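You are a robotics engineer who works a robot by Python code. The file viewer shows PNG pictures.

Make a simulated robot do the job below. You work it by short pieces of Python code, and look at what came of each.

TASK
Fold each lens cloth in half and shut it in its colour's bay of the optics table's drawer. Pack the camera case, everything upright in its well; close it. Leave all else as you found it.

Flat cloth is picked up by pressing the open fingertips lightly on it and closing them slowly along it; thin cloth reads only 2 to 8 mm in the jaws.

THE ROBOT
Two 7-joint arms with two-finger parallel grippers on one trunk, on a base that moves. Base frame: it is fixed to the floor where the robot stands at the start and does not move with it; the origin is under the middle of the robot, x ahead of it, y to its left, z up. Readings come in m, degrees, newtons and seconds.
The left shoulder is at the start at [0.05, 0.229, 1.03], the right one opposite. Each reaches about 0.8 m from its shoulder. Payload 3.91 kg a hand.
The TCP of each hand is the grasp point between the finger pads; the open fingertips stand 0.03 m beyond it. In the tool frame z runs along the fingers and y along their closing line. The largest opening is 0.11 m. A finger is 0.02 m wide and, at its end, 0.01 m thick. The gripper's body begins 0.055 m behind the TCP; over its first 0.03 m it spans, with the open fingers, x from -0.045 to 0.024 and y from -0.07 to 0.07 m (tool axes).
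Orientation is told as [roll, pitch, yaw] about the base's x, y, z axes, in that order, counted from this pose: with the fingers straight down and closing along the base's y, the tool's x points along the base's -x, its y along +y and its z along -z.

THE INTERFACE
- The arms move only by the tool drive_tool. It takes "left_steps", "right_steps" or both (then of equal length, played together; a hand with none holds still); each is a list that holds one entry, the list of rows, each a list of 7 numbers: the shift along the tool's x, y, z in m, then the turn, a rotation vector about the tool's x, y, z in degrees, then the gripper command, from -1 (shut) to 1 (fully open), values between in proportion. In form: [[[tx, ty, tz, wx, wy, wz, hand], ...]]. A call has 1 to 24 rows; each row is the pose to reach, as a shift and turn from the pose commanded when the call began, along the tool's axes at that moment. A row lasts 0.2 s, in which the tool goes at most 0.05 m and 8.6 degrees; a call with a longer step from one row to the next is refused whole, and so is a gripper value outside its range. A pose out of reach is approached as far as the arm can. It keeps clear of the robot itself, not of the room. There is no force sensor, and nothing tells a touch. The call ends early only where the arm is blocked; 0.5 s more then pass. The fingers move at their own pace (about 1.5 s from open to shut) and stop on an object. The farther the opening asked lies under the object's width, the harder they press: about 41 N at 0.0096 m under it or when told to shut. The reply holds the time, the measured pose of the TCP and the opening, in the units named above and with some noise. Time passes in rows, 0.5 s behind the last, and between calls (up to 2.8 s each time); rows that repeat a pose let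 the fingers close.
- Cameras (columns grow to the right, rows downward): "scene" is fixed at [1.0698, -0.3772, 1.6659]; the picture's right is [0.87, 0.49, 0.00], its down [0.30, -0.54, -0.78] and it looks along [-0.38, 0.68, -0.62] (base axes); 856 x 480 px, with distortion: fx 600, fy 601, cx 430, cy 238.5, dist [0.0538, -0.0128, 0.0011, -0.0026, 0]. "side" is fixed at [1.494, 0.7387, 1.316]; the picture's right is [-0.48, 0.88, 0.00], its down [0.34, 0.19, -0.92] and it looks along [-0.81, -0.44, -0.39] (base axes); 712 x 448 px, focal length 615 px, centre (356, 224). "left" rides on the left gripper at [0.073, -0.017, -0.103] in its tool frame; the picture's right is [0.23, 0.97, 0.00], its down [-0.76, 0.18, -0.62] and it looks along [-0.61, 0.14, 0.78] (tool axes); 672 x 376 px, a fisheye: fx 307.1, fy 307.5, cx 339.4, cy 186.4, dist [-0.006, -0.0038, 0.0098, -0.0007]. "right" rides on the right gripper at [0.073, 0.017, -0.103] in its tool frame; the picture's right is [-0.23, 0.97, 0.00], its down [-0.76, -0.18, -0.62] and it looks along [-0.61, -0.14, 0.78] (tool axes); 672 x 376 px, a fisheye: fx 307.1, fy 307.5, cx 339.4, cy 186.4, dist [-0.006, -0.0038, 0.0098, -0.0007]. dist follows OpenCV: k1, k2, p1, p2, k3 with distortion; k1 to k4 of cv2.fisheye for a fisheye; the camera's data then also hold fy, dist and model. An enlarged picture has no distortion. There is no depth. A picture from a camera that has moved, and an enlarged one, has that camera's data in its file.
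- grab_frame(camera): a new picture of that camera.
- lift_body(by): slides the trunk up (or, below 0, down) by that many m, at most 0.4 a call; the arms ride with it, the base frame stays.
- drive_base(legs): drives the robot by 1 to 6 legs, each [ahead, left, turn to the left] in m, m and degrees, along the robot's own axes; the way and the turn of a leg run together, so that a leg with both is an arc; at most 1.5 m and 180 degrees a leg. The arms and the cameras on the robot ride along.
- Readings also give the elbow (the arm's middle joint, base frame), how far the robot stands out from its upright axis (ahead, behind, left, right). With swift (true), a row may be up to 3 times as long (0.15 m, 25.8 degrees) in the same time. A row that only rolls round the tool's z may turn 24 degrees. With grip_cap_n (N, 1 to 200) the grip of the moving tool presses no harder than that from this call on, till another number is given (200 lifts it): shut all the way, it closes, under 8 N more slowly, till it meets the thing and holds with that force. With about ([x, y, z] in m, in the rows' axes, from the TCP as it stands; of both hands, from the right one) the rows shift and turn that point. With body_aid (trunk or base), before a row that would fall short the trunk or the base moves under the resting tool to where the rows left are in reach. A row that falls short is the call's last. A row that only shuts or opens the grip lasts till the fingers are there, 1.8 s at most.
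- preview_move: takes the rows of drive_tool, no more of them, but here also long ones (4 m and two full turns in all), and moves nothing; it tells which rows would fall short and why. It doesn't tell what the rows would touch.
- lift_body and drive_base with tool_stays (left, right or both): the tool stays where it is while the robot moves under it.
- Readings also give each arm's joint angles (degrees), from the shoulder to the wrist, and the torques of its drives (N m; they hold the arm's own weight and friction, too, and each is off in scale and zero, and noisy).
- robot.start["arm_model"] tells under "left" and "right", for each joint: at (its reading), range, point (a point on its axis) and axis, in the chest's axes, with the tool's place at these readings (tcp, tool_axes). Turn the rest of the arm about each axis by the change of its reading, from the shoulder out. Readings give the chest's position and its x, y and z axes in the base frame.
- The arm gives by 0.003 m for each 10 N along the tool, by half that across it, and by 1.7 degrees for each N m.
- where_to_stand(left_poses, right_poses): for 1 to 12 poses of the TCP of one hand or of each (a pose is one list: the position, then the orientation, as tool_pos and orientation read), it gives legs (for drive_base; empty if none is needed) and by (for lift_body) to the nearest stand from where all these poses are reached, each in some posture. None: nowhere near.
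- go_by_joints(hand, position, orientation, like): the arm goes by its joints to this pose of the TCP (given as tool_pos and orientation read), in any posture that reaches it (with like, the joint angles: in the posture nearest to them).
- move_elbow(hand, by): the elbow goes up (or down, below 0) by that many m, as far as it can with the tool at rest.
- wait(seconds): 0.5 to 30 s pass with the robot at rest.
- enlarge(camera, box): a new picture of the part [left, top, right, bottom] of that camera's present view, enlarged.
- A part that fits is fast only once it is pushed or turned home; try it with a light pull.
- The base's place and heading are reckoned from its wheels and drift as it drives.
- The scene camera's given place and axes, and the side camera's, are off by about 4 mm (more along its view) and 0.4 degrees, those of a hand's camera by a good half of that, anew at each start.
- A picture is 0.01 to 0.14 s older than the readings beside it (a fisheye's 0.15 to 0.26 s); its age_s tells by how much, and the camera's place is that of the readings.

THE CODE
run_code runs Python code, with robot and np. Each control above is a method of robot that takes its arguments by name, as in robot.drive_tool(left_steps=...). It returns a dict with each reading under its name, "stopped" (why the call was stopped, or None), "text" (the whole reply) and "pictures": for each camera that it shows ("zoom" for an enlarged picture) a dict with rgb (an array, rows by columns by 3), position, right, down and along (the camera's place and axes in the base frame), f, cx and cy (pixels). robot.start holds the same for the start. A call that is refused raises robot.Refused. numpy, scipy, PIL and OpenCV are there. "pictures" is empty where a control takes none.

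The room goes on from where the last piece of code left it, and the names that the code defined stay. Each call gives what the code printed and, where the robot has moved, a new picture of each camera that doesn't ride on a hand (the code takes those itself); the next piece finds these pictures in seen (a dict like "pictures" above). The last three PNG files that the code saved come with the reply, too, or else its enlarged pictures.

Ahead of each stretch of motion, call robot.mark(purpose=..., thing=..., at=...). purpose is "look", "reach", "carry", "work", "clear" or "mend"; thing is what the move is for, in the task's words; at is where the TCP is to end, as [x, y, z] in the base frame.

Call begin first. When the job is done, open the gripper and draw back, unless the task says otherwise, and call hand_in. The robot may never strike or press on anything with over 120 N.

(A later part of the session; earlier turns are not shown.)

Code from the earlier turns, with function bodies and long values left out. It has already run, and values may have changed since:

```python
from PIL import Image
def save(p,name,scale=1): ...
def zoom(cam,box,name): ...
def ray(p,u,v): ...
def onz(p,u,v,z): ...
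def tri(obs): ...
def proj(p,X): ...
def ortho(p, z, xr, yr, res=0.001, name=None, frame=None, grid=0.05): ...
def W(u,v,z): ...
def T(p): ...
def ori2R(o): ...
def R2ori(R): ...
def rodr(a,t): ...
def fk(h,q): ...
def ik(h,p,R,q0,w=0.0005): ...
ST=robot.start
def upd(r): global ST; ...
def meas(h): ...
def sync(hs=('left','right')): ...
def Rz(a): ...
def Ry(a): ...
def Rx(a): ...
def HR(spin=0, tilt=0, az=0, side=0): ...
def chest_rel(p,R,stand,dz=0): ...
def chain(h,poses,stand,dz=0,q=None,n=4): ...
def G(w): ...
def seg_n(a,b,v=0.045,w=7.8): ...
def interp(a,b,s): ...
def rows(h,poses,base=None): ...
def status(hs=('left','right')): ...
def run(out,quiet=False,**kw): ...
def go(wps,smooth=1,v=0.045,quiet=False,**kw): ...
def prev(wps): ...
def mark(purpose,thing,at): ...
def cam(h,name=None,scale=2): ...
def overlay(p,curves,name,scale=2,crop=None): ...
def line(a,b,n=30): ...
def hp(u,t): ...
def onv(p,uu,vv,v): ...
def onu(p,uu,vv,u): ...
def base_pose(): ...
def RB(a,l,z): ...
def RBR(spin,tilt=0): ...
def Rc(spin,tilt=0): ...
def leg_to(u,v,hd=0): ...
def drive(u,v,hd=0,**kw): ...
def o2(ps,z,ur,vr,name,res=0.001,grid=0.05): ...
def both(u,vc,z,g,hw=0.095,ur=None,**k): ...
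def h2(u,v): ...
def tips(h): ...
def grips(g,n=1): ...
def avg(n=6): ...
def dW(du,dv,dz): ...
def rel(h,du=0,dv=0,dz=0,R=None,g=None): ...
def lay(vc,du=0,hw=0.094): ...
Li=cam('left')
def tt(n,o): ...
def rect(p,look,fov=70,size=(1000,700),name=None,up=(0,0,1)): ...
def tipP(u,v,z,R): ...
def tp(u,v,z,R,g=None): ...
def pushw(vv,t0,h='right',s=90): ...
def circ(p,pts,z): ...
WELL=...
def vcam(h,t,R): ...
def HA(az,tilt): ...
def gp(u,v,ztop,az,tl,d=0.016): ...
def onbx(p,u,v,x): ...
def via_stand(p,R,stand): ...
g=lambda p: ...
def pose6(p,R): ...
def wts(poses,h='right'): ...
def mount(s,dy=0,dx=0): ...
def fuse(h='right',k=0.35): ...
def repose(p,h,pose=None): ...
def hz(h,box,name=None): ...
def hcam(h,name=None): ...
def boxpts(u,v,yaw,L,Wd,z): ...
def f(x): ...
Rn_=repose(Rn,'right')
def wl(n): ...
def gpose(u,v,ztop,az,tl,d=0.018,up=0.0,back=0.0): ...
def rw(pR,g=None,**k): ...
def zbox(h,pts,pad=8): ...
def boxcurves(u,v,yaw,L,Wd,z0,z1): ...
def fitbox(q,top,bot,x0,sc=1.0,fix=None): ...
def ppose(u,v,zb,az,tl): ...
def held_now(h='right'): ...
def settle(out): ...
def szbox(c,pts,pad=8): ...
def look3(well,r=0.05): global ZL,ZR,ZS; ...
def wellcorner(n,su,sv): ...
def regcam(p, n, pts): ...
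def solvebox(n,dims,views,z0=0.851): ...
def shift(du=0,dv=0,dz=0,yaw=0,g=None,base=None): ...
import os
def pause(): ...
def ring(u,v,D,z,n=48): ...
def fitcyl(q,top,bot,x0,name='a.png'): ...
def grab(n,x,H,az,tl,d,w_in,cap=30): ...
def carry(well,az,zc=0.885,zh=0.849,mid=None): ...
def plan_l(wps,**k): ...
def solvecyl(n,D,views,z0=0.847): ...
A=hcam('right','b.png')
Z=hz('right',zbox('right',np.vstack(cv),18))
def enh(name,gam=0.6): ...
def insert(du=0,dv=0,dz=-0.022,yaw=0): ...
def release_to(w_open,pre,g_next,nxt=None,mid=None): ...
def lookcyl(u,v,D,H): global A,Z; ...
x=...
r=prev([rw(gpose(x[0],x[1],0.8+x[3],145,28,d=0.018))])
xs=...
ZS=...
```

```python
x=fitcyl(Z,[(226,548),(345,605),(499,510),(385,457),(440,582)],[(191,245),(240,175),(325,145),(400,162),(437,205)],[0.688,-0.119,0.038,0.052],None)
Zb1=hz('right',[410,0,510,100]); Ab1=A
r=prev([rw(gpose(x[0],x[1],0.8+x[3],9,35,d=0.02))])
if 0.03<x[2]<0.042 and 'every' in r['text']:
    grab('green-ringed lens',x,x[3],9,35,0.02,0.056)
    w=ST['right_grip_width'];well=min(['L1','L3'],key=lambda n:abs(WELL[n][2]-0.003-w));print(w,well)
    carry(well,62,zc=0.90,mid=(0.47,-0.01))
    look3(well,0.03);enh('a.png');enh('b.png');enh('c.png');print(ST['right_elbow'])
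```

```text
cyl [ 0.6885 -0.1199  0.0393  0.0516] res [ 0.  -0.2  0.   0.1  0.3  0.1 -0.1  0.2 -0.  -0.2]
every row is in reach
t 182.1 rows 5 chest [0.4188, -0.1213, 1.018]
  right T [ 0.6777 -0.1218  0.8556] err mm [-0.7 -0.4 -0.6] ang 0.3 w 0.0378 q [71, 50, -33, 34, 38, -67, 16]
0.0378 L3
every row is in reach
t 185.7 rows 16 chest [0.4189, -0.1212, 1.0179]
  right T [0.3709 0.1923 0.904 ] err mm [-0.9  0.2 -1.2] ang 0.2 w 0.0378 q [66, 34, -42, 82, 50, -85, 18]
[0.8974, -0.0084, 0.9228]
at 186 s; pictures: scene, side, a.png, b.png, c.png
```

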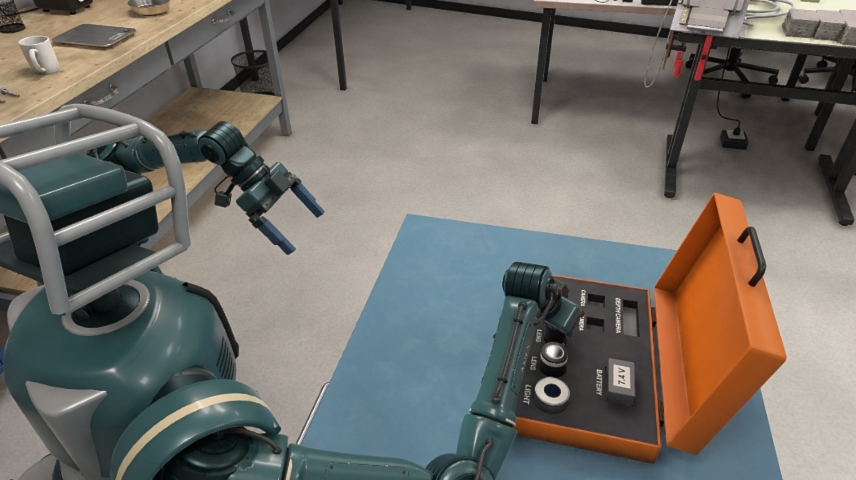

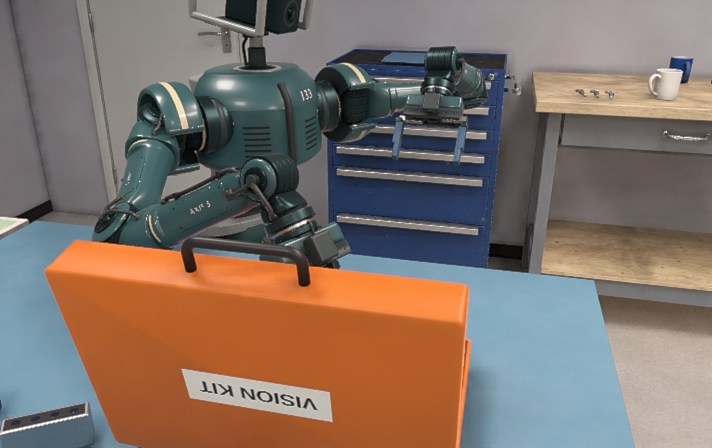

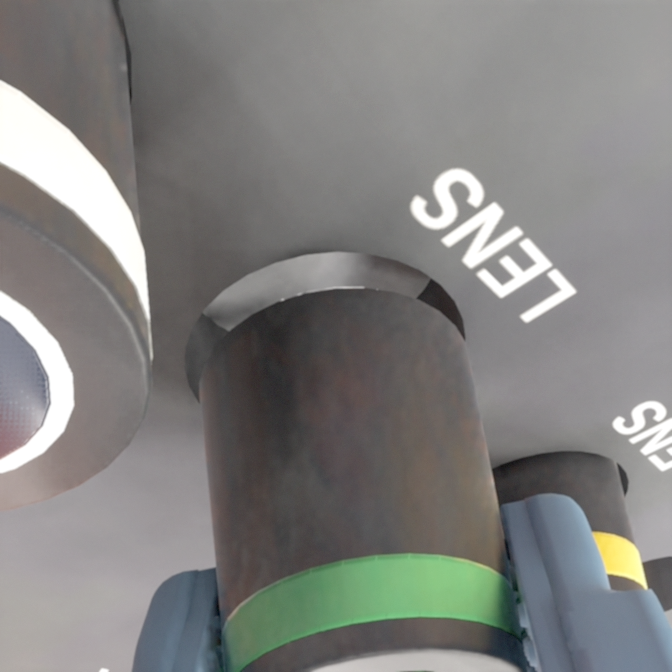

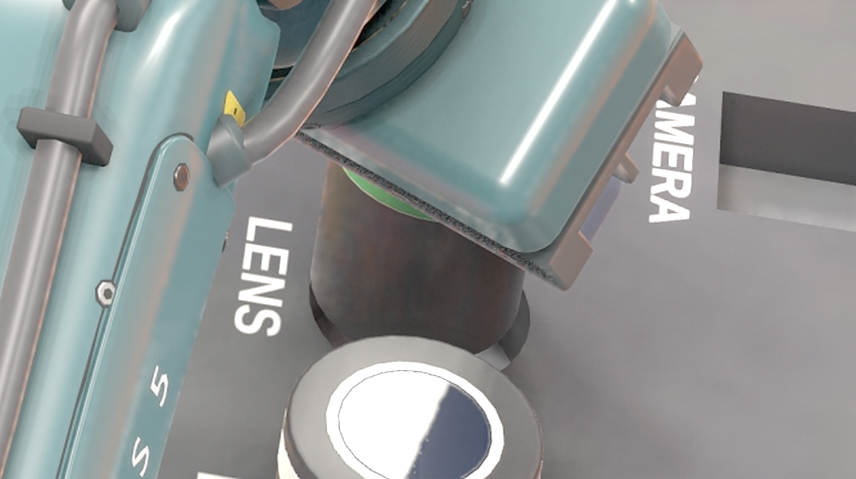

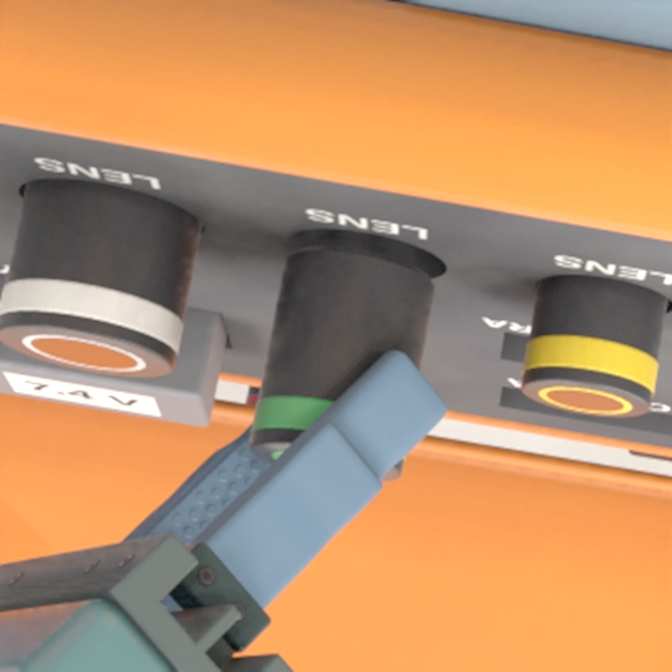

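```python
xs=solvecyl('L3',0.0382,[(ZR,[(185,365),(225,290),(335,252),(420,272),(465,330)],[(201,385),(230,332),(285,300),(350,288),(418,299),(460,340)]),
 (ZS,[(309,300),(330,340),(510,362),(529,320)],[(311,280),(330,320),(490,347),(520,305)]),
 (ZL,[(289,240),(325,230),(375,235),(420,248),(445,267)],[(286,259),(320,250),(370,254),(410,266),(433,284)])])
if np.abs(xs[:2]).max()<0.0045:
    insert(-xs[0],-xs[1],0.8228-xs[2]);print(held_now(),held_now()[:2]-WELL['L3'][:2],ST['right_elbow'])
    pause();look3('L3',0.03);os.remove('a.png');os.remove('b.png')
save(Zb1,'a.png')
```

```text
well shift [-4.2 -4.7] [ 0.6  0.  -0.1 -0.1  0.7]
  well shift [-0.1  0.6] [ 0.1 -0.1  0.1 -0.1]
  well shift [ 7.8 -5.9] [ 0.2 -0.2 -0.   0.2 -0.1]
offset mm [-1.4 -0.9] z 0.8475 res [-0.5  0.4  0.6  0.5 -0.2 -0.5 -0.4 -0.3 -0.2 -0.6 -0.7  0.  -0.4 -0.4 -0.1  0.1] held [0.3763 0.2012 0.8487]
t 187.8 rows 6 chest [0.4185, -0.1213, 1.0204]
  right T [0.3736 0.1938 0.8788] err mm [ 0.7  0.8 -1.3] ang 0.1 w 0.0378 q [64, 34, -43, 82, 50, -82, 19]
dtq [-0.6   0.82  0.35  0.39  0.03 -0.03  0.  ] sank 0.0254
[0.3777 0.2021 0.8239] [-0.0061 -0.0062] [0.8936, -0.0152, 0.9179]
at 188 s; pictures: scene, side, c.png, a.png
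```

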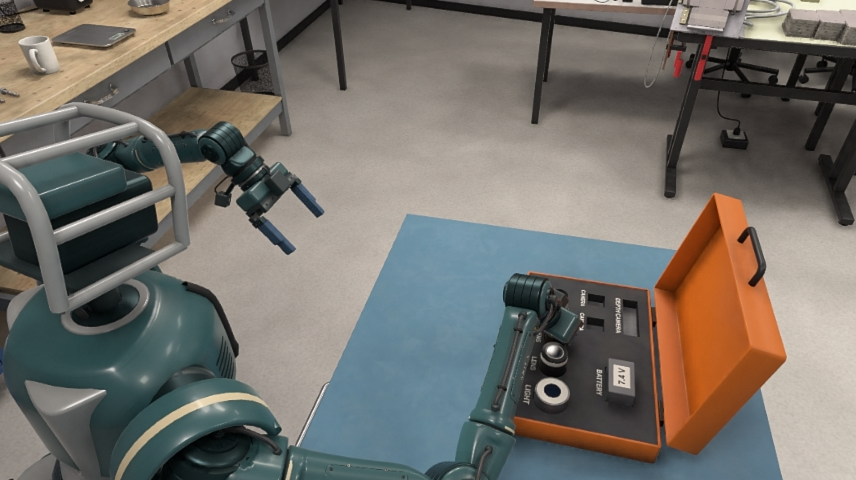

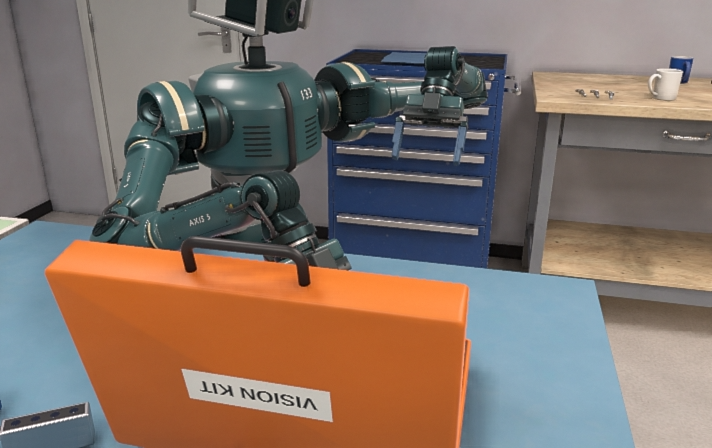

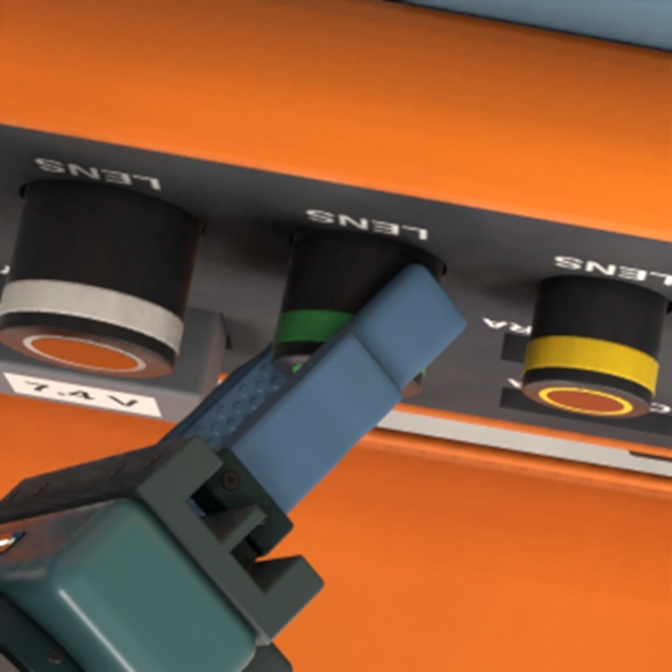

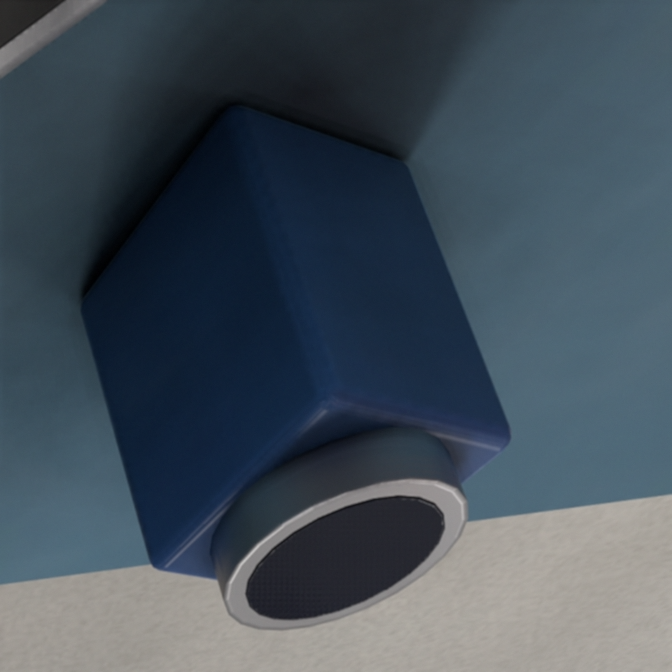

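```python
print([T(onz(Zb1,*p,0.8)) for p in [(80,299),(236,100),(409,158)]])
xb1=fitbox(Zb1,{0:(153,569),1:(328,405),2:(514,438)},{0:(80,299),1:(236,100),2:(409,158)},[0.665,-0.045,60,0.029,0.029,0.043])
zd_=zoom('side',[0,385,115,448],'a.png')
q1=rect(Rn_,W(0.557,-0.205,0.825),14,size=(500,500),name='b.png')
q2=rect(Li,W(0.554,-0.208,0.825),14,size=(500,500))
Image.fromarray(np.hstack([q1['rgb'],q2['rgb']])).save('b.png')
```

```text
[array([ 0.6728, -0.0639,  0.8   ]), array([ 0.6467, -0.0518,  0.8   ]), array([ 0.6575, -0.0259,  0.8   ])]
box [ 0.6654 -0.0449 67.5214  0.0286  0.0288  0.0439] res 6.6
at 188 s; pictures: a.png, b.png
```

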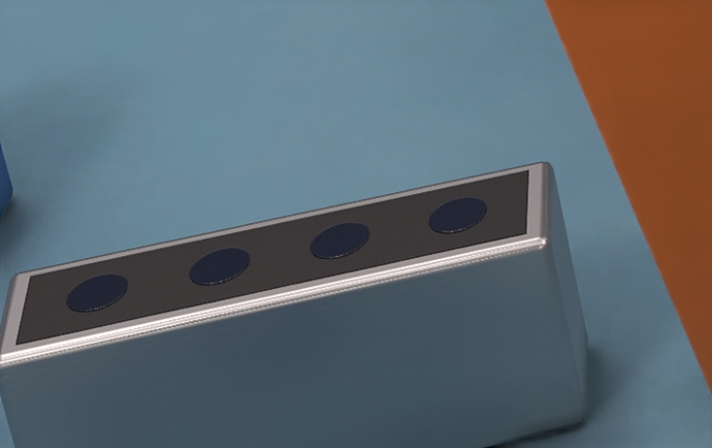

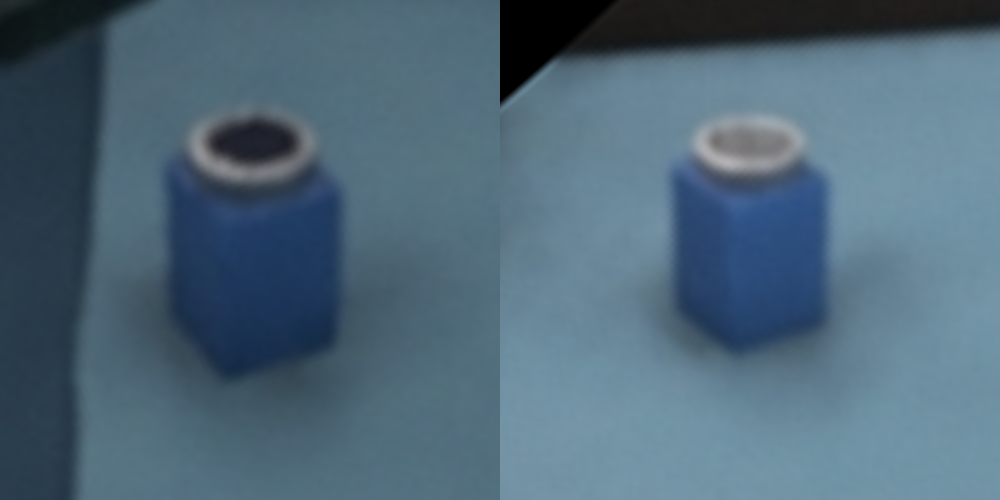

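```python
P=np.array([T(onz(q1,*p,0.8)) for p in [(175,312),(230,378),(337,345)]]);print(P,(P[0]+P[2])/2,[np.degrees(np.arctan2(*(P[i]-P[1])[1::-1])) for i in(0,2)])
P=np.array([T(onz(zd_,*p,0.843)) for p in [(30,278),(529,169),(527,235),(16,345)]]);d=P[1]-P[0]+P[2]-P[3];print(P,P.mean(0),np.degrees(np.arctan2(d[1],d[0])))
def test(st,jobs):
    for n,a in jobs.items():
        out=[]
        for up in(0,0.07):
            p,R=gpose(*a,up=up);x_,B_=chest_rel(p,R,st,-0.007)
            q,e=ik('right',x_,B_,np.array([75,45,-55,70,55,-85,np.clip(60-a[3],-150,150)]));q,e=ik('right',x_,B_,q);out.append((q.round(0).astype(int).tolist(),round(e,4)))
        print(' ',n,out)
for st_ in[(-0.222,0.07,60),(-0.222,0.04,55)]:
    print(st_)
    test(st_,dict(b1=(0.665,-0.045,0.844,-22.5,30),C1=(0.446,0.321,0.866,0,30),C1b=(0.446,0.321,0.866,90,30),b2=(0.557,-0.205,0.844,15,20),C2=(0.447,0.256,0.866,0,20),C2b=(0.447,0.256,0.866,90,20),dep=(0.585,-0.085,0.843,-56,25),D=(0.511,0.29,0.865,90,25)))
```

```text
[[ 0.5686 -0.188   0.8   ]
 [ 0.5428 -0.1998  0.8   ]
 [ 0.5538 -0.2249  0.8   ]] [ 0.5612 -0.2064  0.8   ] [np.float64(24.604902409924563), np.float64(-66.34249947519454)]
[[ 0.5993 -0.1175  0.843 ]
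 [ 0.5517 -0.0483  0.843 ]
 [ 0.568  -0.0371  0.843 ]
 [ 0.6147 -0.107   0.843 ]] [ 0.5834 -0.0775  0.843 ] 124.15743891667394
(-0.222, 0.07, 60)
  b1 [([64, 85, -61, 52, 63, -72, 52], np.float64(0.0)), ([74, 83, -54, 50, 54, -83, 45], np.float64(0.0))]
  C1 [([70, 56, -58, 87, 48, -101, 80], np.float64(0.0)), ([79, 55, -58, 85, 50, -108, 76], np.float64(0.0))]
  C1b [([59, 68, -43, 79, 88, -77, -25], np.float64(0.0)), ([68, 65, -40, 77, 86, -89, -23], np.float64(0.0))]
  b2 [([96, 117, -89, 66, 87, -75, -7], np.float64(0.0)), ([94, 114, -74, 63, 82, -87, -7], np.float64(0.0))]
  C2 [([68, 67, -55, 91, 62, -101, 76], np.float64(0.0)), ([77, 64, -53, 88, 62, -110, 72], np.float64(0.0))]
  C2b [([63, 75, -49, 83, 90, -85, -25], np.float64(0.0)), ([71, 71, -44, 80, 87, -98, -24], np.float64(0.0))]
  dep [([65, 94, -67, 66, 67, -88, 89], np.float64(0.0)), ([72, 92, -58, 64, 59, -101, 82], np.float64(0.0))]
  D [([65, 62, -41, 60, 82, -87, -39], np.float64(0.0)), ([76, 60, -41, 56, 78, -96, -38], np.float64(0.0))]
(-0.222, 0.04, 55)
  b1 [([69, 72, -56, 47, 52, -76, 52], np.float64(0.0)), ([79, 70, -53, 45, 46, -85, 46], np.float64(0.0))]
  C1 [([75, 42, -62, 75, 44, -99, 77], np.float64(0.0)), ([83, 40, -61, 73, 46, -105, 73], np.float64(0.0))]
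  C1b [([65, 51, -42, 69, 78, -82, -27], np.float64(0.0)), ([74, 50, -41, 67, 77, -91, -26], np.float64(0.0))]
  b2 [([85, 109, -85, 70, 91, -70, 1], np.float64(0.0)), ([15, 66, 57, 68, 29, -113, -18], np.float64(0.0))]
  C2 [([73, 52, -58, 81, 56, -102, 74], np.float64(0.0)), ([83, 51, -59, 78, 59, -109, 71], np.float64(0.0))]
  C2b [([66, 58, -45, 74, 80, -91, -26], np.float64(0.0)), ([75, 56, -44, 71, 78, -101, -25], np.float64(0.0))]
  dep [([67, 81, -61, 62, 59, -95, 90], np.float64(0.0)), ([77, 79, -58, 60, 52, -105, 83], np.float64(0.0))]
  D [([74, 47, -43, 47, 74, -88, -42], np.float64(0.0)), ([83, 45, -43, 43, 72, -95, -42], np.float64(0.0))]
at 188 s; pictures: none, as the robot has not moved
```

```python
print('depth corner',T(onz(Ab1,*h2(716,33),0.843)),T(onz(Z,407,62,0.843)))
test((-0.214,-0.151,80),dict(b1=(0.665,-0.045,0.844,67.5,41),C1=(0.446,0.321,0.866,90,41),b2=(0.561,-0.206,0.844,24,30),C2=(0.447,0.256,0.866,0,30),C2b=(0.447,0.256,0.866,90,30),D=(0.511,0.29,0.865,0,35)))
for a in [(0.511,0.29,0.865,0,35),(0.446,0.321,0.866,90,41),(0.447,0.256,0.866,90,30),(0.665,-0.045,0.844,67.5,50),(0.42,0.22,0.866,40,20),(0.45,0.25,0.866,40,20),(0.48,0.27,0.866,40,20)]:
    print(a,wts([gpose(*a),gpose(0.561,-0.206,0.844,24,30)]))
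```

```text
depth corner [ 0.6188 -0.1139  0.843 ] [ 0.6192 -0.1142  0.843 ]
  b1 [([14, 69, 68, 35, 44, -88, -64], np.float64(0.0)), ([34, 74, 61, 34, 33, -95, -63], np.float64(0.0))]
  C1 [([47, 64, -21, 65, 77, -69, -25], np.float64(0.0)), ([65, 67, -36, 63, 82, -74, -22], np.float64(0.0))]
  b2 [([101, 138, -90, 91, 77, -68, 9], np.float64(0.0)), ([103, 135, -77, 89, 76, -81, 7], np.float64(0.0))]
  C2 [([71, 62, -57, 74, 46, -99, 82], np.float64(0.0)), ([80, 61, -57, 71, 45, -107, 76], np.float64(0.0))]
  C2b [([46, 74, -28, 72, 84, -76, -21], np.float64(0.0)), ([63, 74, -35, 69, 82, -86, -20], np.float64(0.0))]
  D [([77, 53, -61, 50, 39, -88, 71], np.float64(0.0)), ([86, 52, -62, 48, 37, -94, 66], np.float64(0.0))]
(0.511, 0.29, 0.865, 0, 35) ([-0.223, -0.151], 110.6, 0.0)
(0.446, 0.321, 0.866, 90, 41) ([-0.223, -0.151], 110.6, 0.0)
(0.447, 0.256, 0.866, 90, 30) ([-0.223, -0.151], 65.6, 0.0)
(0.665, -0.045, 0.844, 67.5, 50) ([0.965, 0.232], -39.4, 0.0)
(0.42, 0.22, 0.866, 40, 20) ([-0.223, -0.151], 65.6, 0.0)
(0.45, 0.25, 0.866, 40, 20) ([-0.223, -0.151], 65.6, 0.0)
(0.48, 0.27, 0.866, 40, 20) ([-0.223, -0.151], 110.6, 0.0)
at 188 s; pictures: scene, side
```

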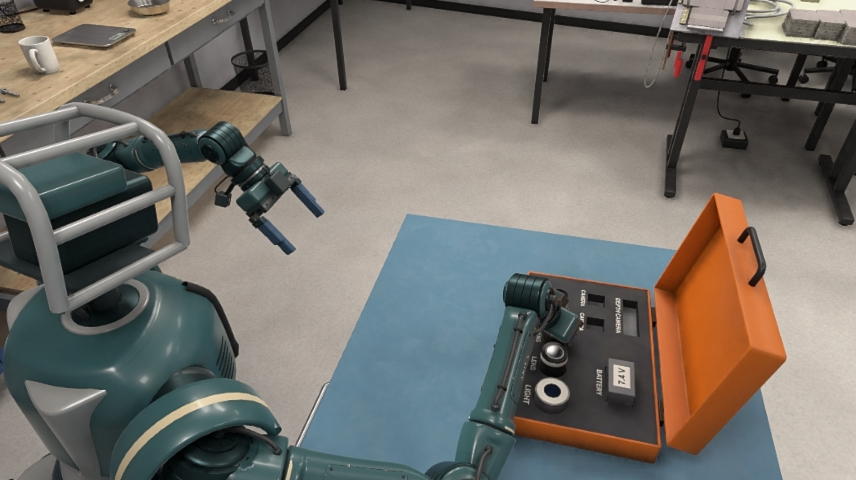

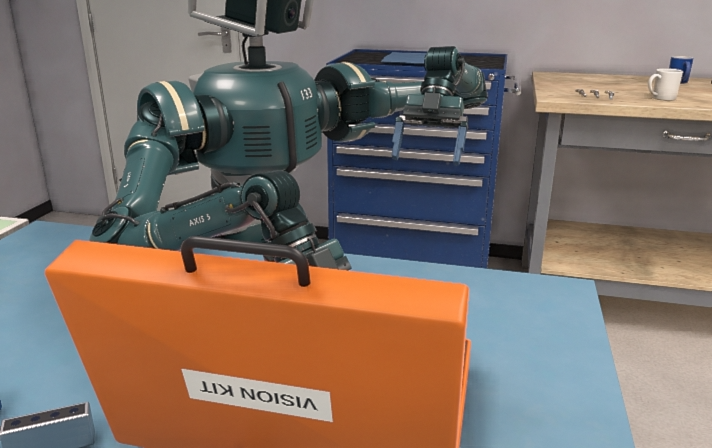

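```python
release_to(0.052,gpose(0.583,-0.084,0.844,34.2,33,d=0.015,back=0.05),0.11,nxt='depth camera',mid=(0.43,0.02))
A=hcam('right','b.png');cv=boxcurves(0.583,-0.084,34.2,0.025,0.09,0.8,0.843)
Z=hz('right',zbox('right',np.vstack(cv),12));overlay(Z,cv,'a.png',scale=1.5);print(ST['right_elbow'])
```

```text
every row is in reach
t 192.3 rows 10 chest [0.4171, -0.1221, 1.0221]
  right T [ 0.551  -0.107   0.8968] err mm [ 0.  -1.3  0.7] ang 0.2 w 0.1102 q [45, 71, -24, 82, 64, -78, 15]
[0.9482, -0.2046, 0.9607]
at 193 s; pictures: scene, side, b.png, a.png
```

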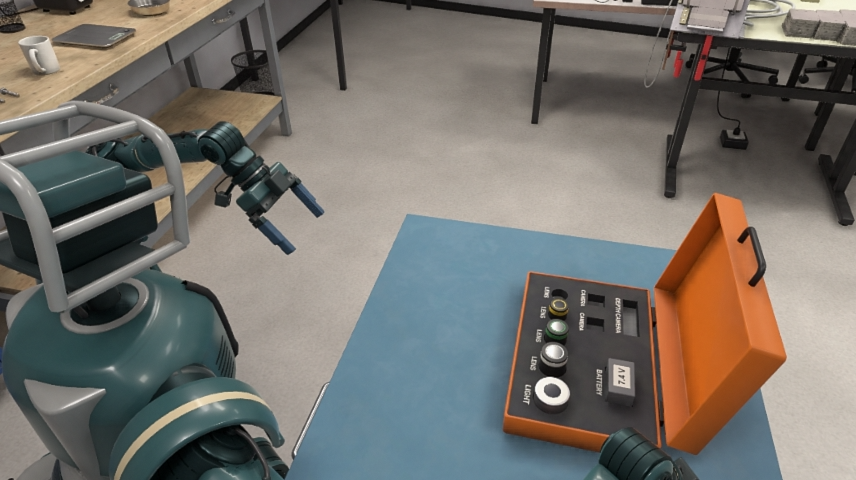

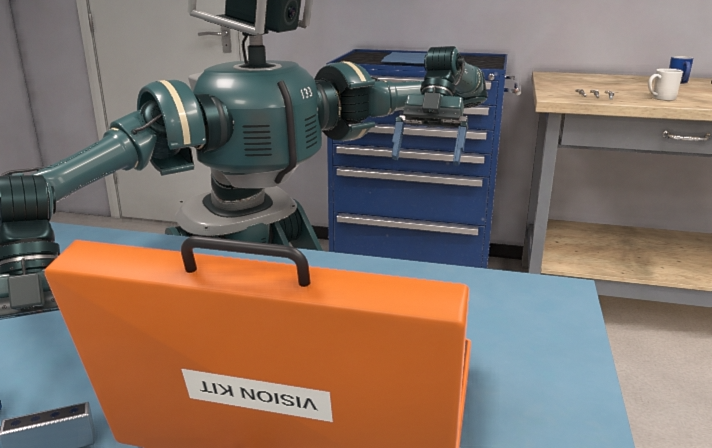

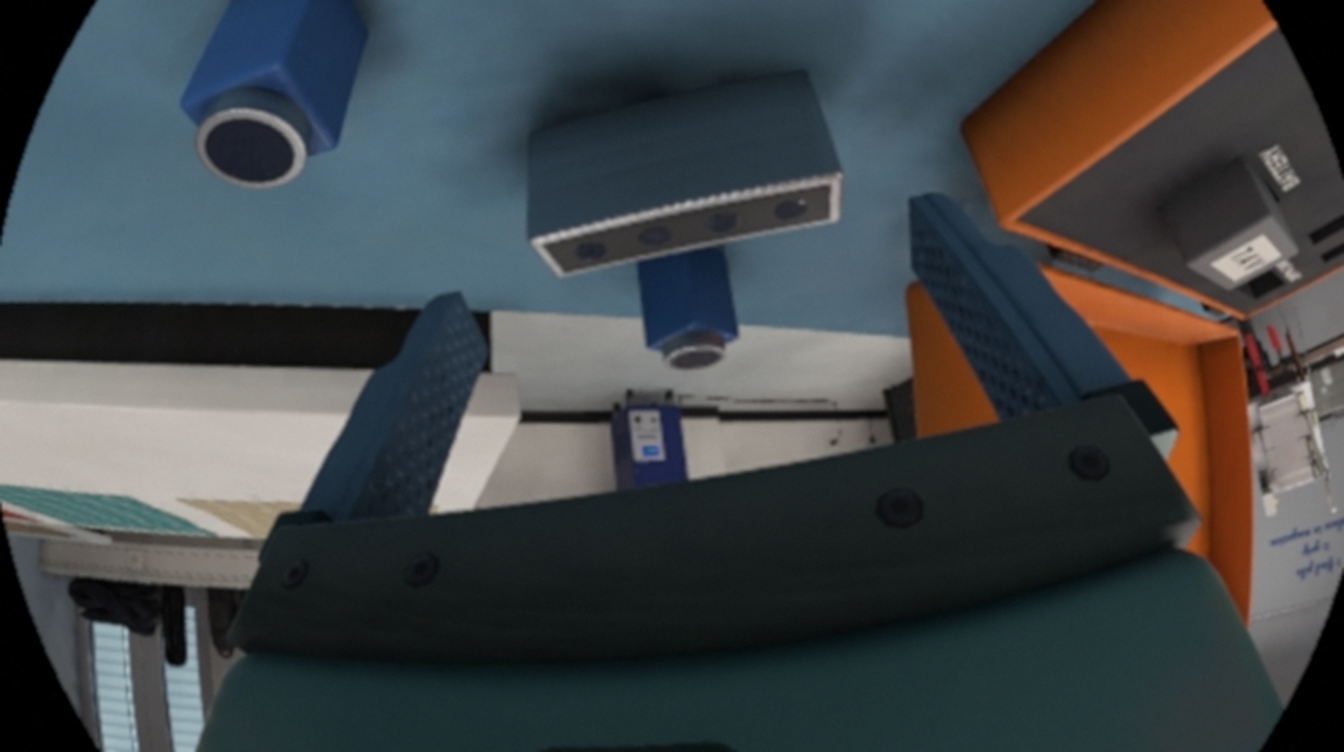

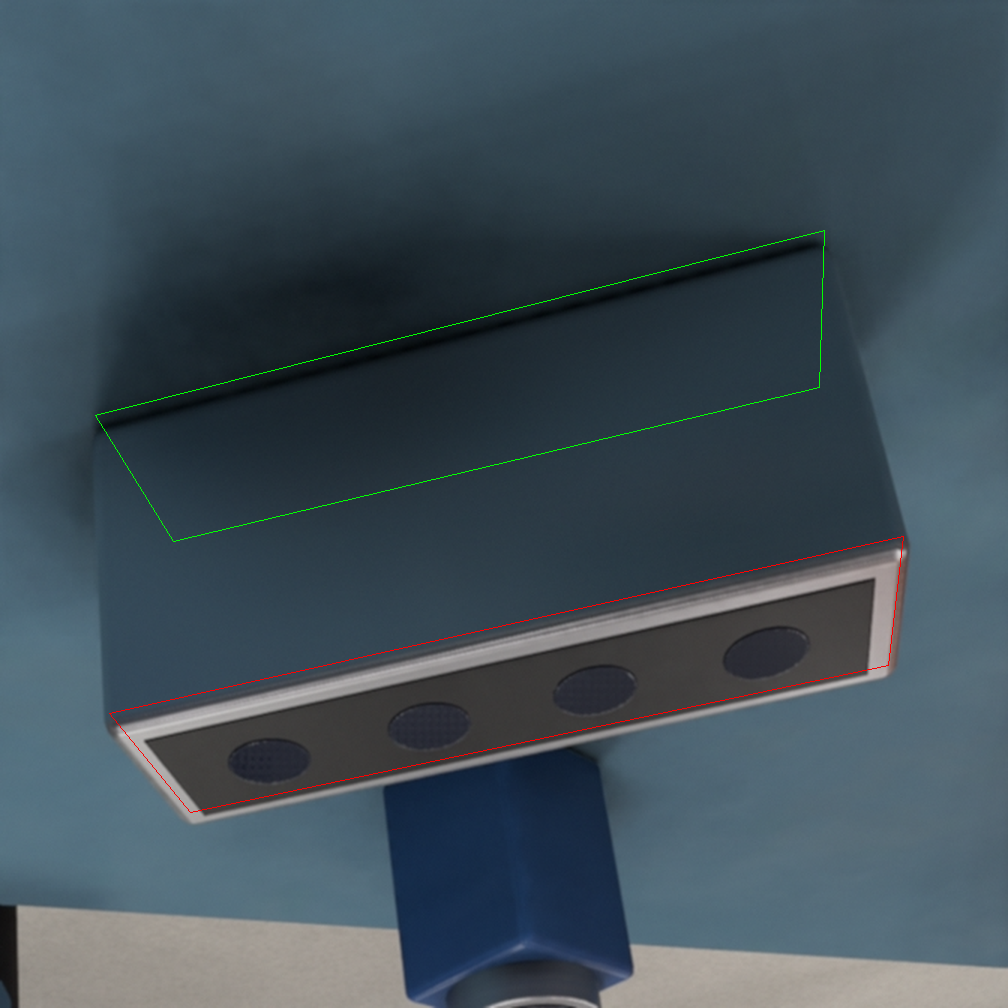

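```python
x=fitbox(Z,{0:(104,728),1:(911,546),2:(894,676),3:(188,827)},{0:(94,431),1:(831,241)},[0.584,-0.084,34,0.025,0.09,0.043],1.5)
grab('depth camera',x,x[5],x[2],33,0.014,0.11,cap=35)
if 0.085<ST['right_grip_width']<0.095:
    wps=[rw(ppose(x[0],x[1],0.83,x[2],33),v=0.03),rw(ppose(x[0]-0.02,x[1]-0.01,0.885,x[2]-3,33)),rw(ppose(0.47,-0.10,0.912,5,33))]
    r=prev(wps)
    if 'every' in r['text']:
        mark('carry','depth camera',ppose(*wl('D'),0.822,0,33)[0]);go(wps)
        drive(-0.216,-0.151,80,tool_stays='left');status();print(held_now(),ST['right_elbow'])
        pause()
        A=hcam('right','a.png');Lo=cam('left','b.png')
```

```text
box [ 0.5851 -0.0829 34.4658  0.0257  0.0923  0.0432] res 1.5
t 195.1 rows 5 chest [0.4172, -0.122, 1.0221]
  right T [ 0.5741 -0.0895  0.8525] err mm [-1.3  0.1 -1.9] ang 0.1 w 0.0913 q [47, 64, -26, 73, 60, -74, 11]
every row is in reach
t 197.0 rows 7 chest [0.4186, -0.1206, 1.0235]
  right T [ 0.4573 -0.1018  0.9662] err mm [-0.9 -0.7 -0.2] ang 0.2 w 0.0912 q [55, 69, -26, 104, 51, -107, 58]
drive None t 201.6 base T [-0.2149 -0.1548  0.    ] hd 80.5 chest [0.4238, -0.119, 1.0196]
  left T [-0.1314  0.2486  0.9897] err mm [0. 0. 0.] ang 0.0 w 0.11 q [93, 32, -71, 109, 103, -69, -6]
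  right T [0.3484 0.2304 0.9656] err mm [0. 0. 0.] ang 0.0 w 0.0912 q [56, 69, -26, 103, 51, -108, 57]
[0.3582 0.2373 0.9113] [0.9174, 0.0917, 0.9657]
at 202 s; pictures: scene, side, a.png, b.png
```

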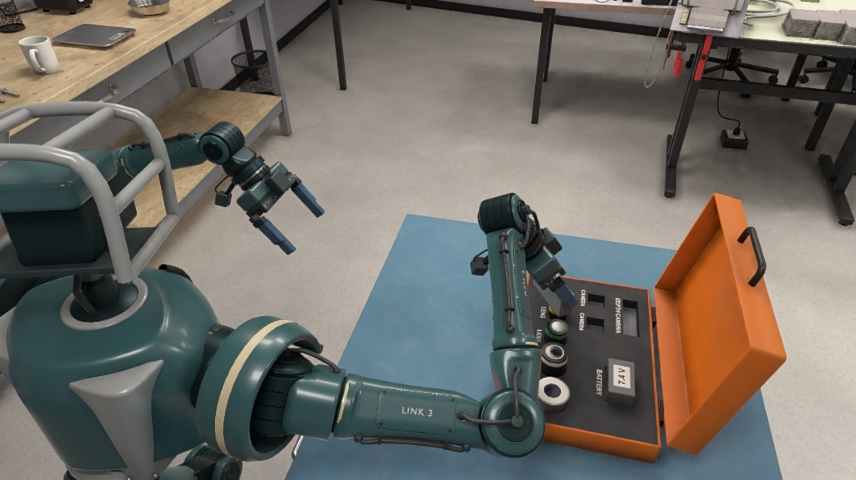

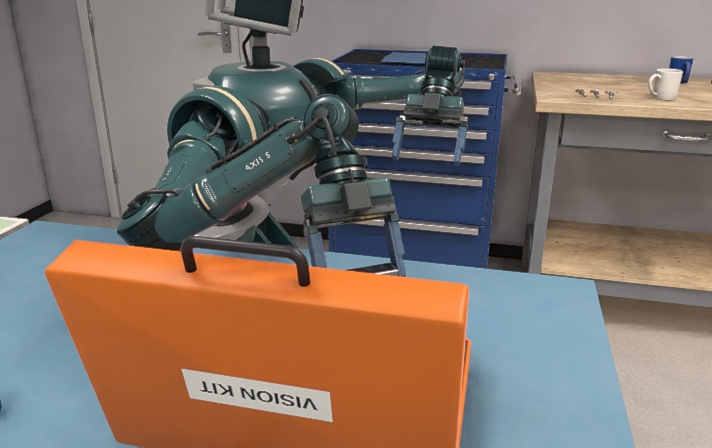

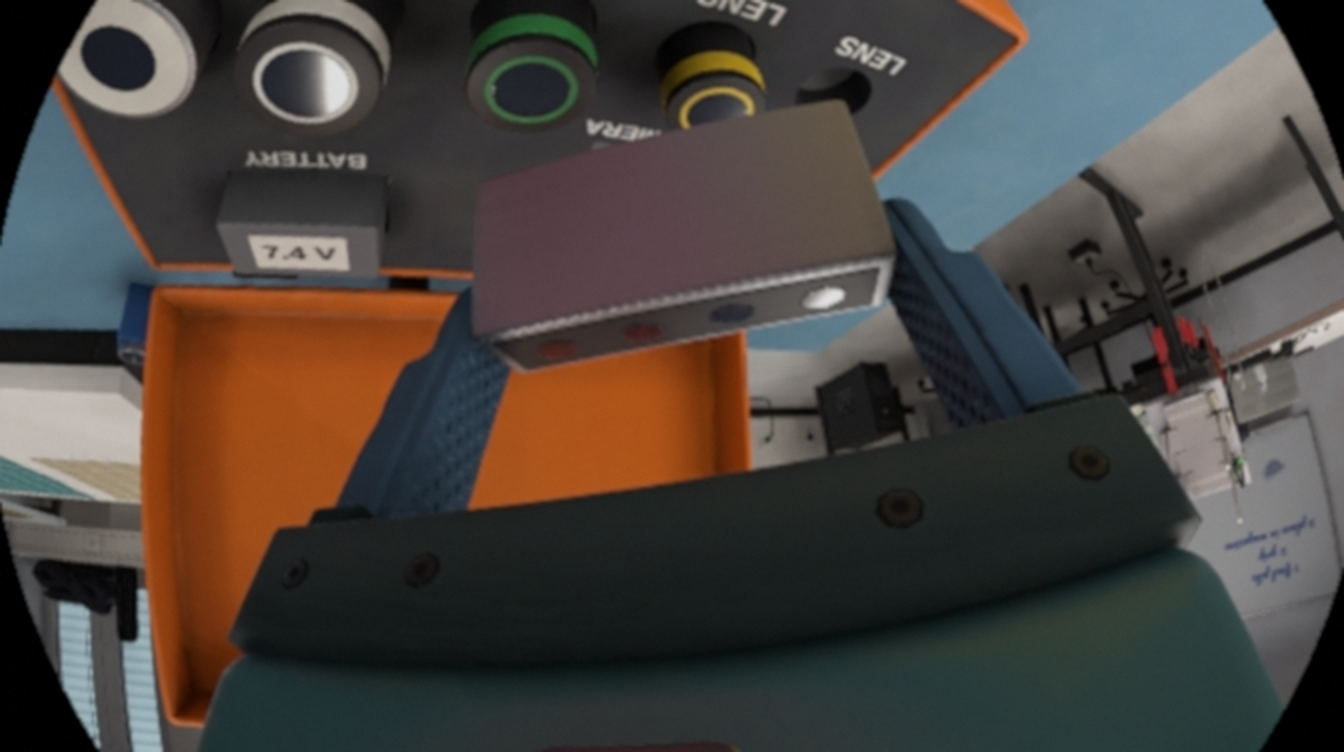

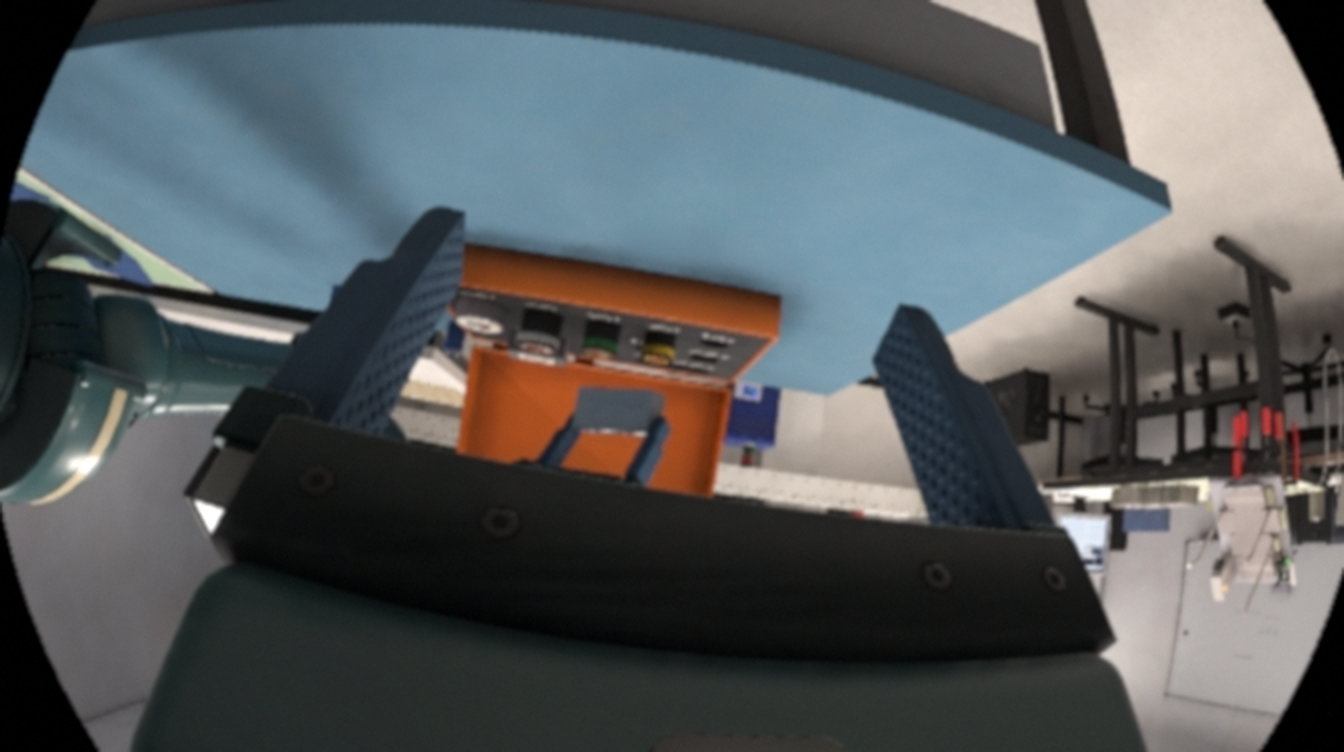

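```python
o1=T(onz(A,*h2(717,108),0.870))[:2]-WELL['L2'][:2];o2_=T(onz(A,*h2(532,88),0.875))[:2]-WELL['L3'][:2];o3=T(onz(A,*h2(306,82),0.881))[:2]-WELL['L4'][:2];print(o1,o2_,o3)
OFF=(o1+o2_+o3)/3
w=wl('D')
wps=[rw(ppose(w[0]-0.02,w[1]-0.005,0.885,2,33)),rw(ppose(*w,0.85,0.3,33),v=0.018)]
r=prev(wps)
if 'every' in r['text'] and np.abs(OFF).max()<0.02:
    go(wps);pause();print(T(ST['right_elbow']))
    look3('D',0.055);enh('a.png');enh('b.png');enh('c.png')
```

```text
[-0.0121 -0.0043] [-0.0106 -0.0032] [-0.0114 -0.0025]
every row is in reach
t 204.2 rows 8 chest [0.4238, -0.1191, 1.0196]
  right T [0.4959 0.2941 0.9061] err mm [ 1.1 -0.   1.7] ang 0.2 w 0.0912 q [74, 48, -38, 48, 22, -96, 61]
[0.2727 0.0341 0.9749]
at 205 s; pictures: scene, side, a.png, b.png, c.png
```

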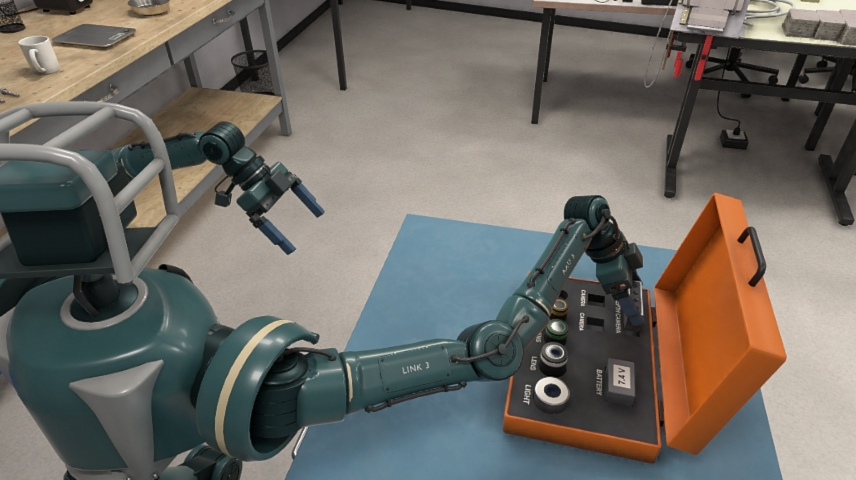

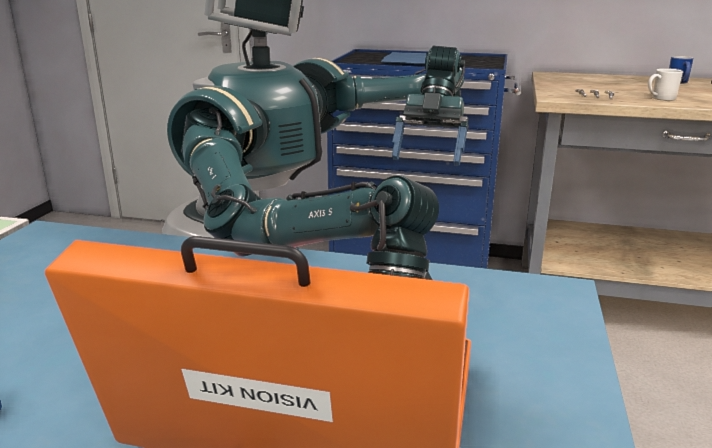

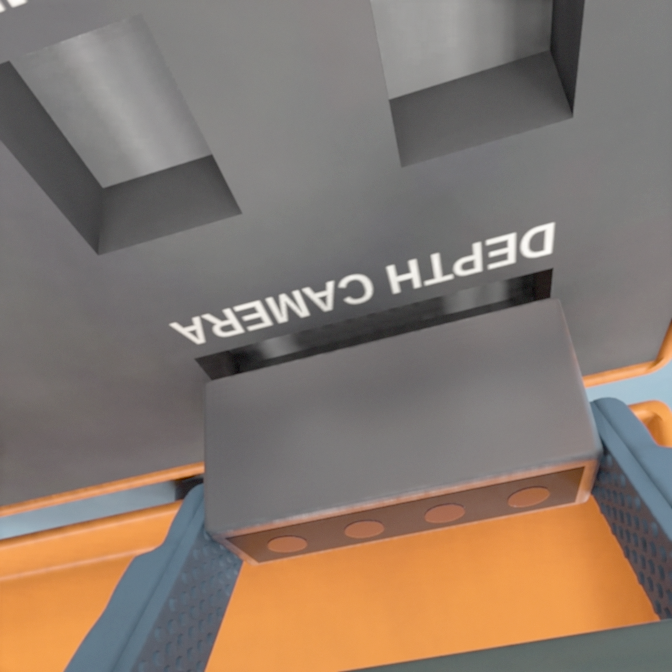

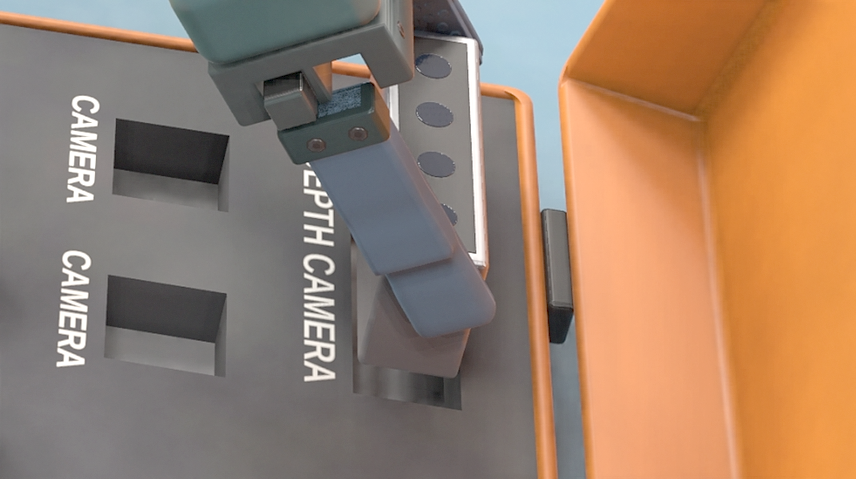

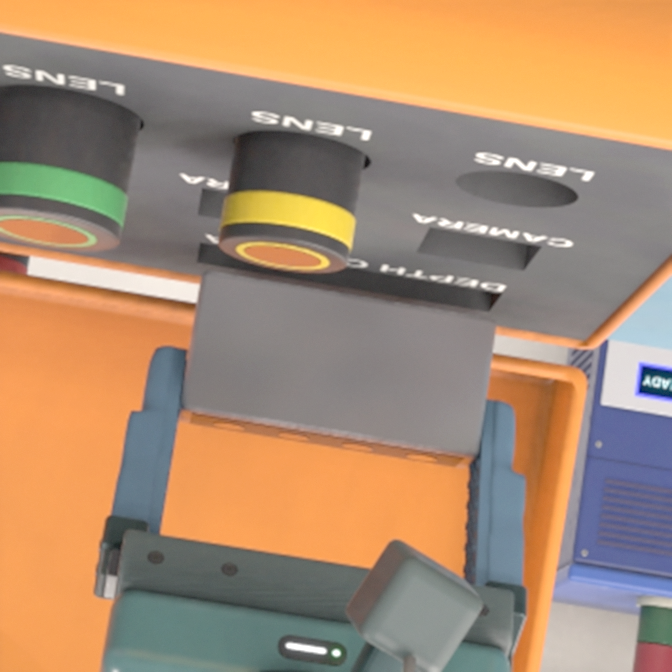

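```python
xs=solvebox('D',(0.0254,0.0914),[(ZR,{(-1,-1):(194,359),(-1,1):(552,268)},{(-1,-1):(206,381),(-1,1):(560,297)}),
 (ZL,{(-1,-1):(198,243),(-1,1):(503,294)},{(-1,-1):(203,269),(-1,1):(497,321)}),
 (ZS,{(-1,-1):(353,393),(1,-1):(461,410)},{(-1,-1):(358,362),(1,-1):(457,378)})],0.849)
print(held_now())
```

```text
shift [-9.9 -4.9] rot -0.7 scale 1.015
  shift [14.4  1.8] rot -0.3 scale 1.041
  shift [-0. -0.] rot -1.3 scale 0.997
offset mm [-1.6  1.5] z 0.8507 yaw -0.12 res [ 0.2  0.3 -0.8 -0.2  2.   1.  -1.1 -0.5  0.   0.2 -0.5  0.   0.2 -0. ]
[0.5069 0.2944 0.8501]
at 205 s; pictures: none, as the robot has not moved
```

```python
go([dict(right=shift(0.0015,-0.0015,-0.0062,0.1),n=2)],smooth=0);pause()
look3('D',0.055);enh('a.png');enh('b.png');os.remove('c.png')
```

```text
t 205.3 rows 2 chest [0.4238, -0.119, 1.0196]
  right T [0.4974 0.2917 0.8998] err mm [ 0.8 -1.2  1.5] ang 0.1 w 0.0912 q [72, 48, -37, 48, 23, -95, 62]
at 206 s; pictures: scene, side, a.png, b.png
```

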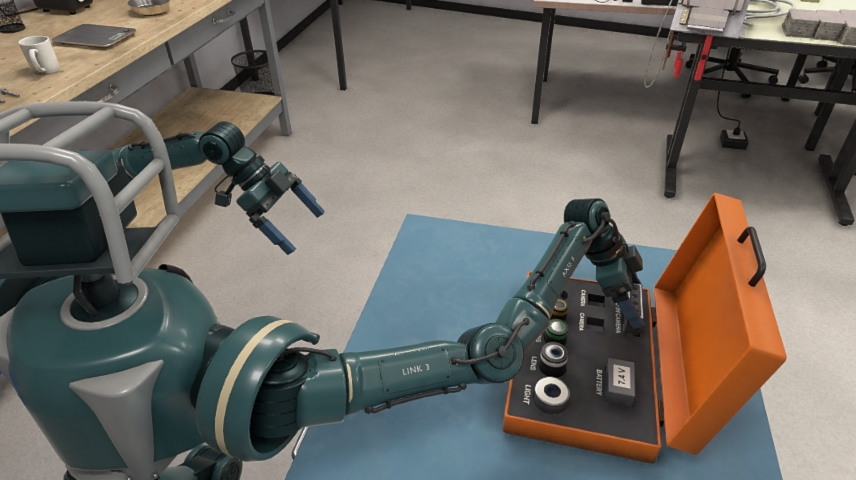

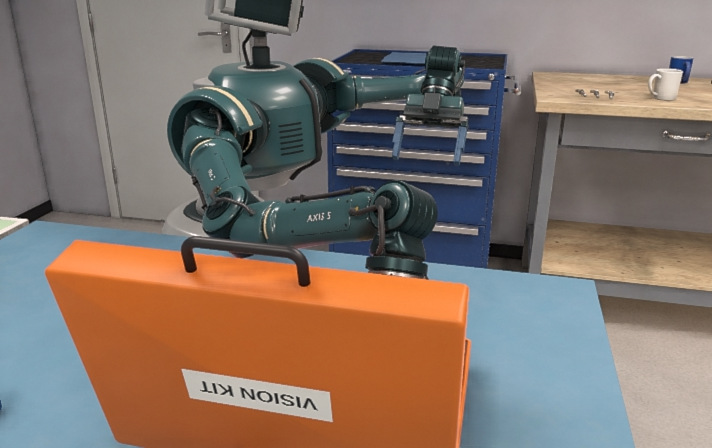

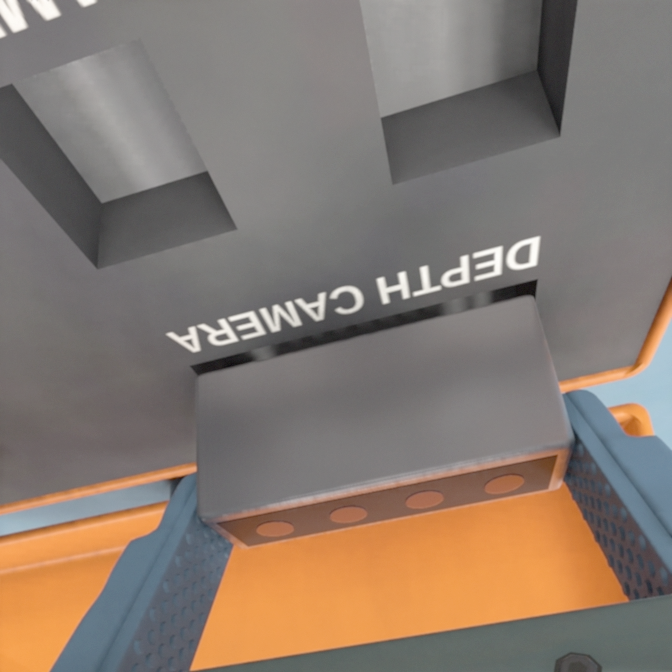

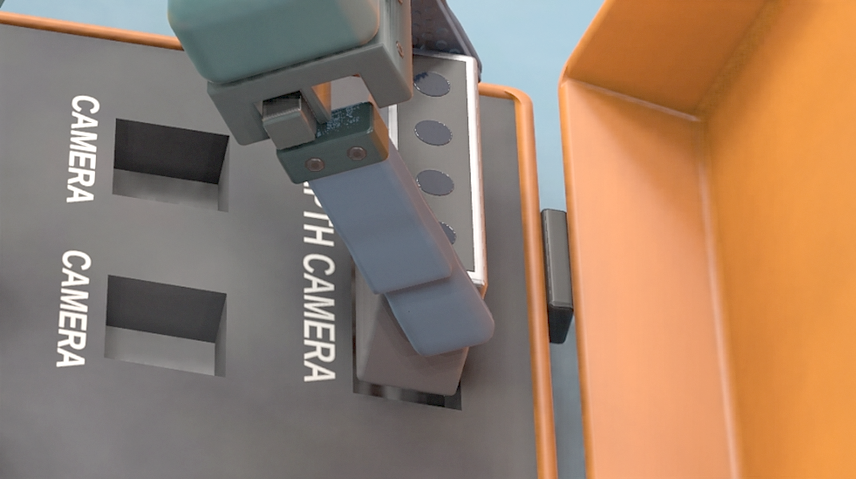

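```python
insert(0.0005,0,-0.0215);print(held_now(),held_now()[:2]-WELL['D'][:2])
ZS=zoom('scene',[575,275,675,350],'b.png')
```

```text
t 206.9 rows 4 chest [0.4238, -0.119, 1.0196]
  right T [0.4984 0.2931 0.8766] err mm [ 1.1  0.6 -0.7] ang 0.1 w 0.0912 q [69, 49, -37, 49, 23, -93, 63]
dtq [ 0.01  0.93  0.24 -0.59  0.06 -0.11 -0.04] sank 0.0231
[0.5091 0.2925 0.8229] [-0.0088 -0.005 ]
at 207 s; pictures: scene, side, b.png
```

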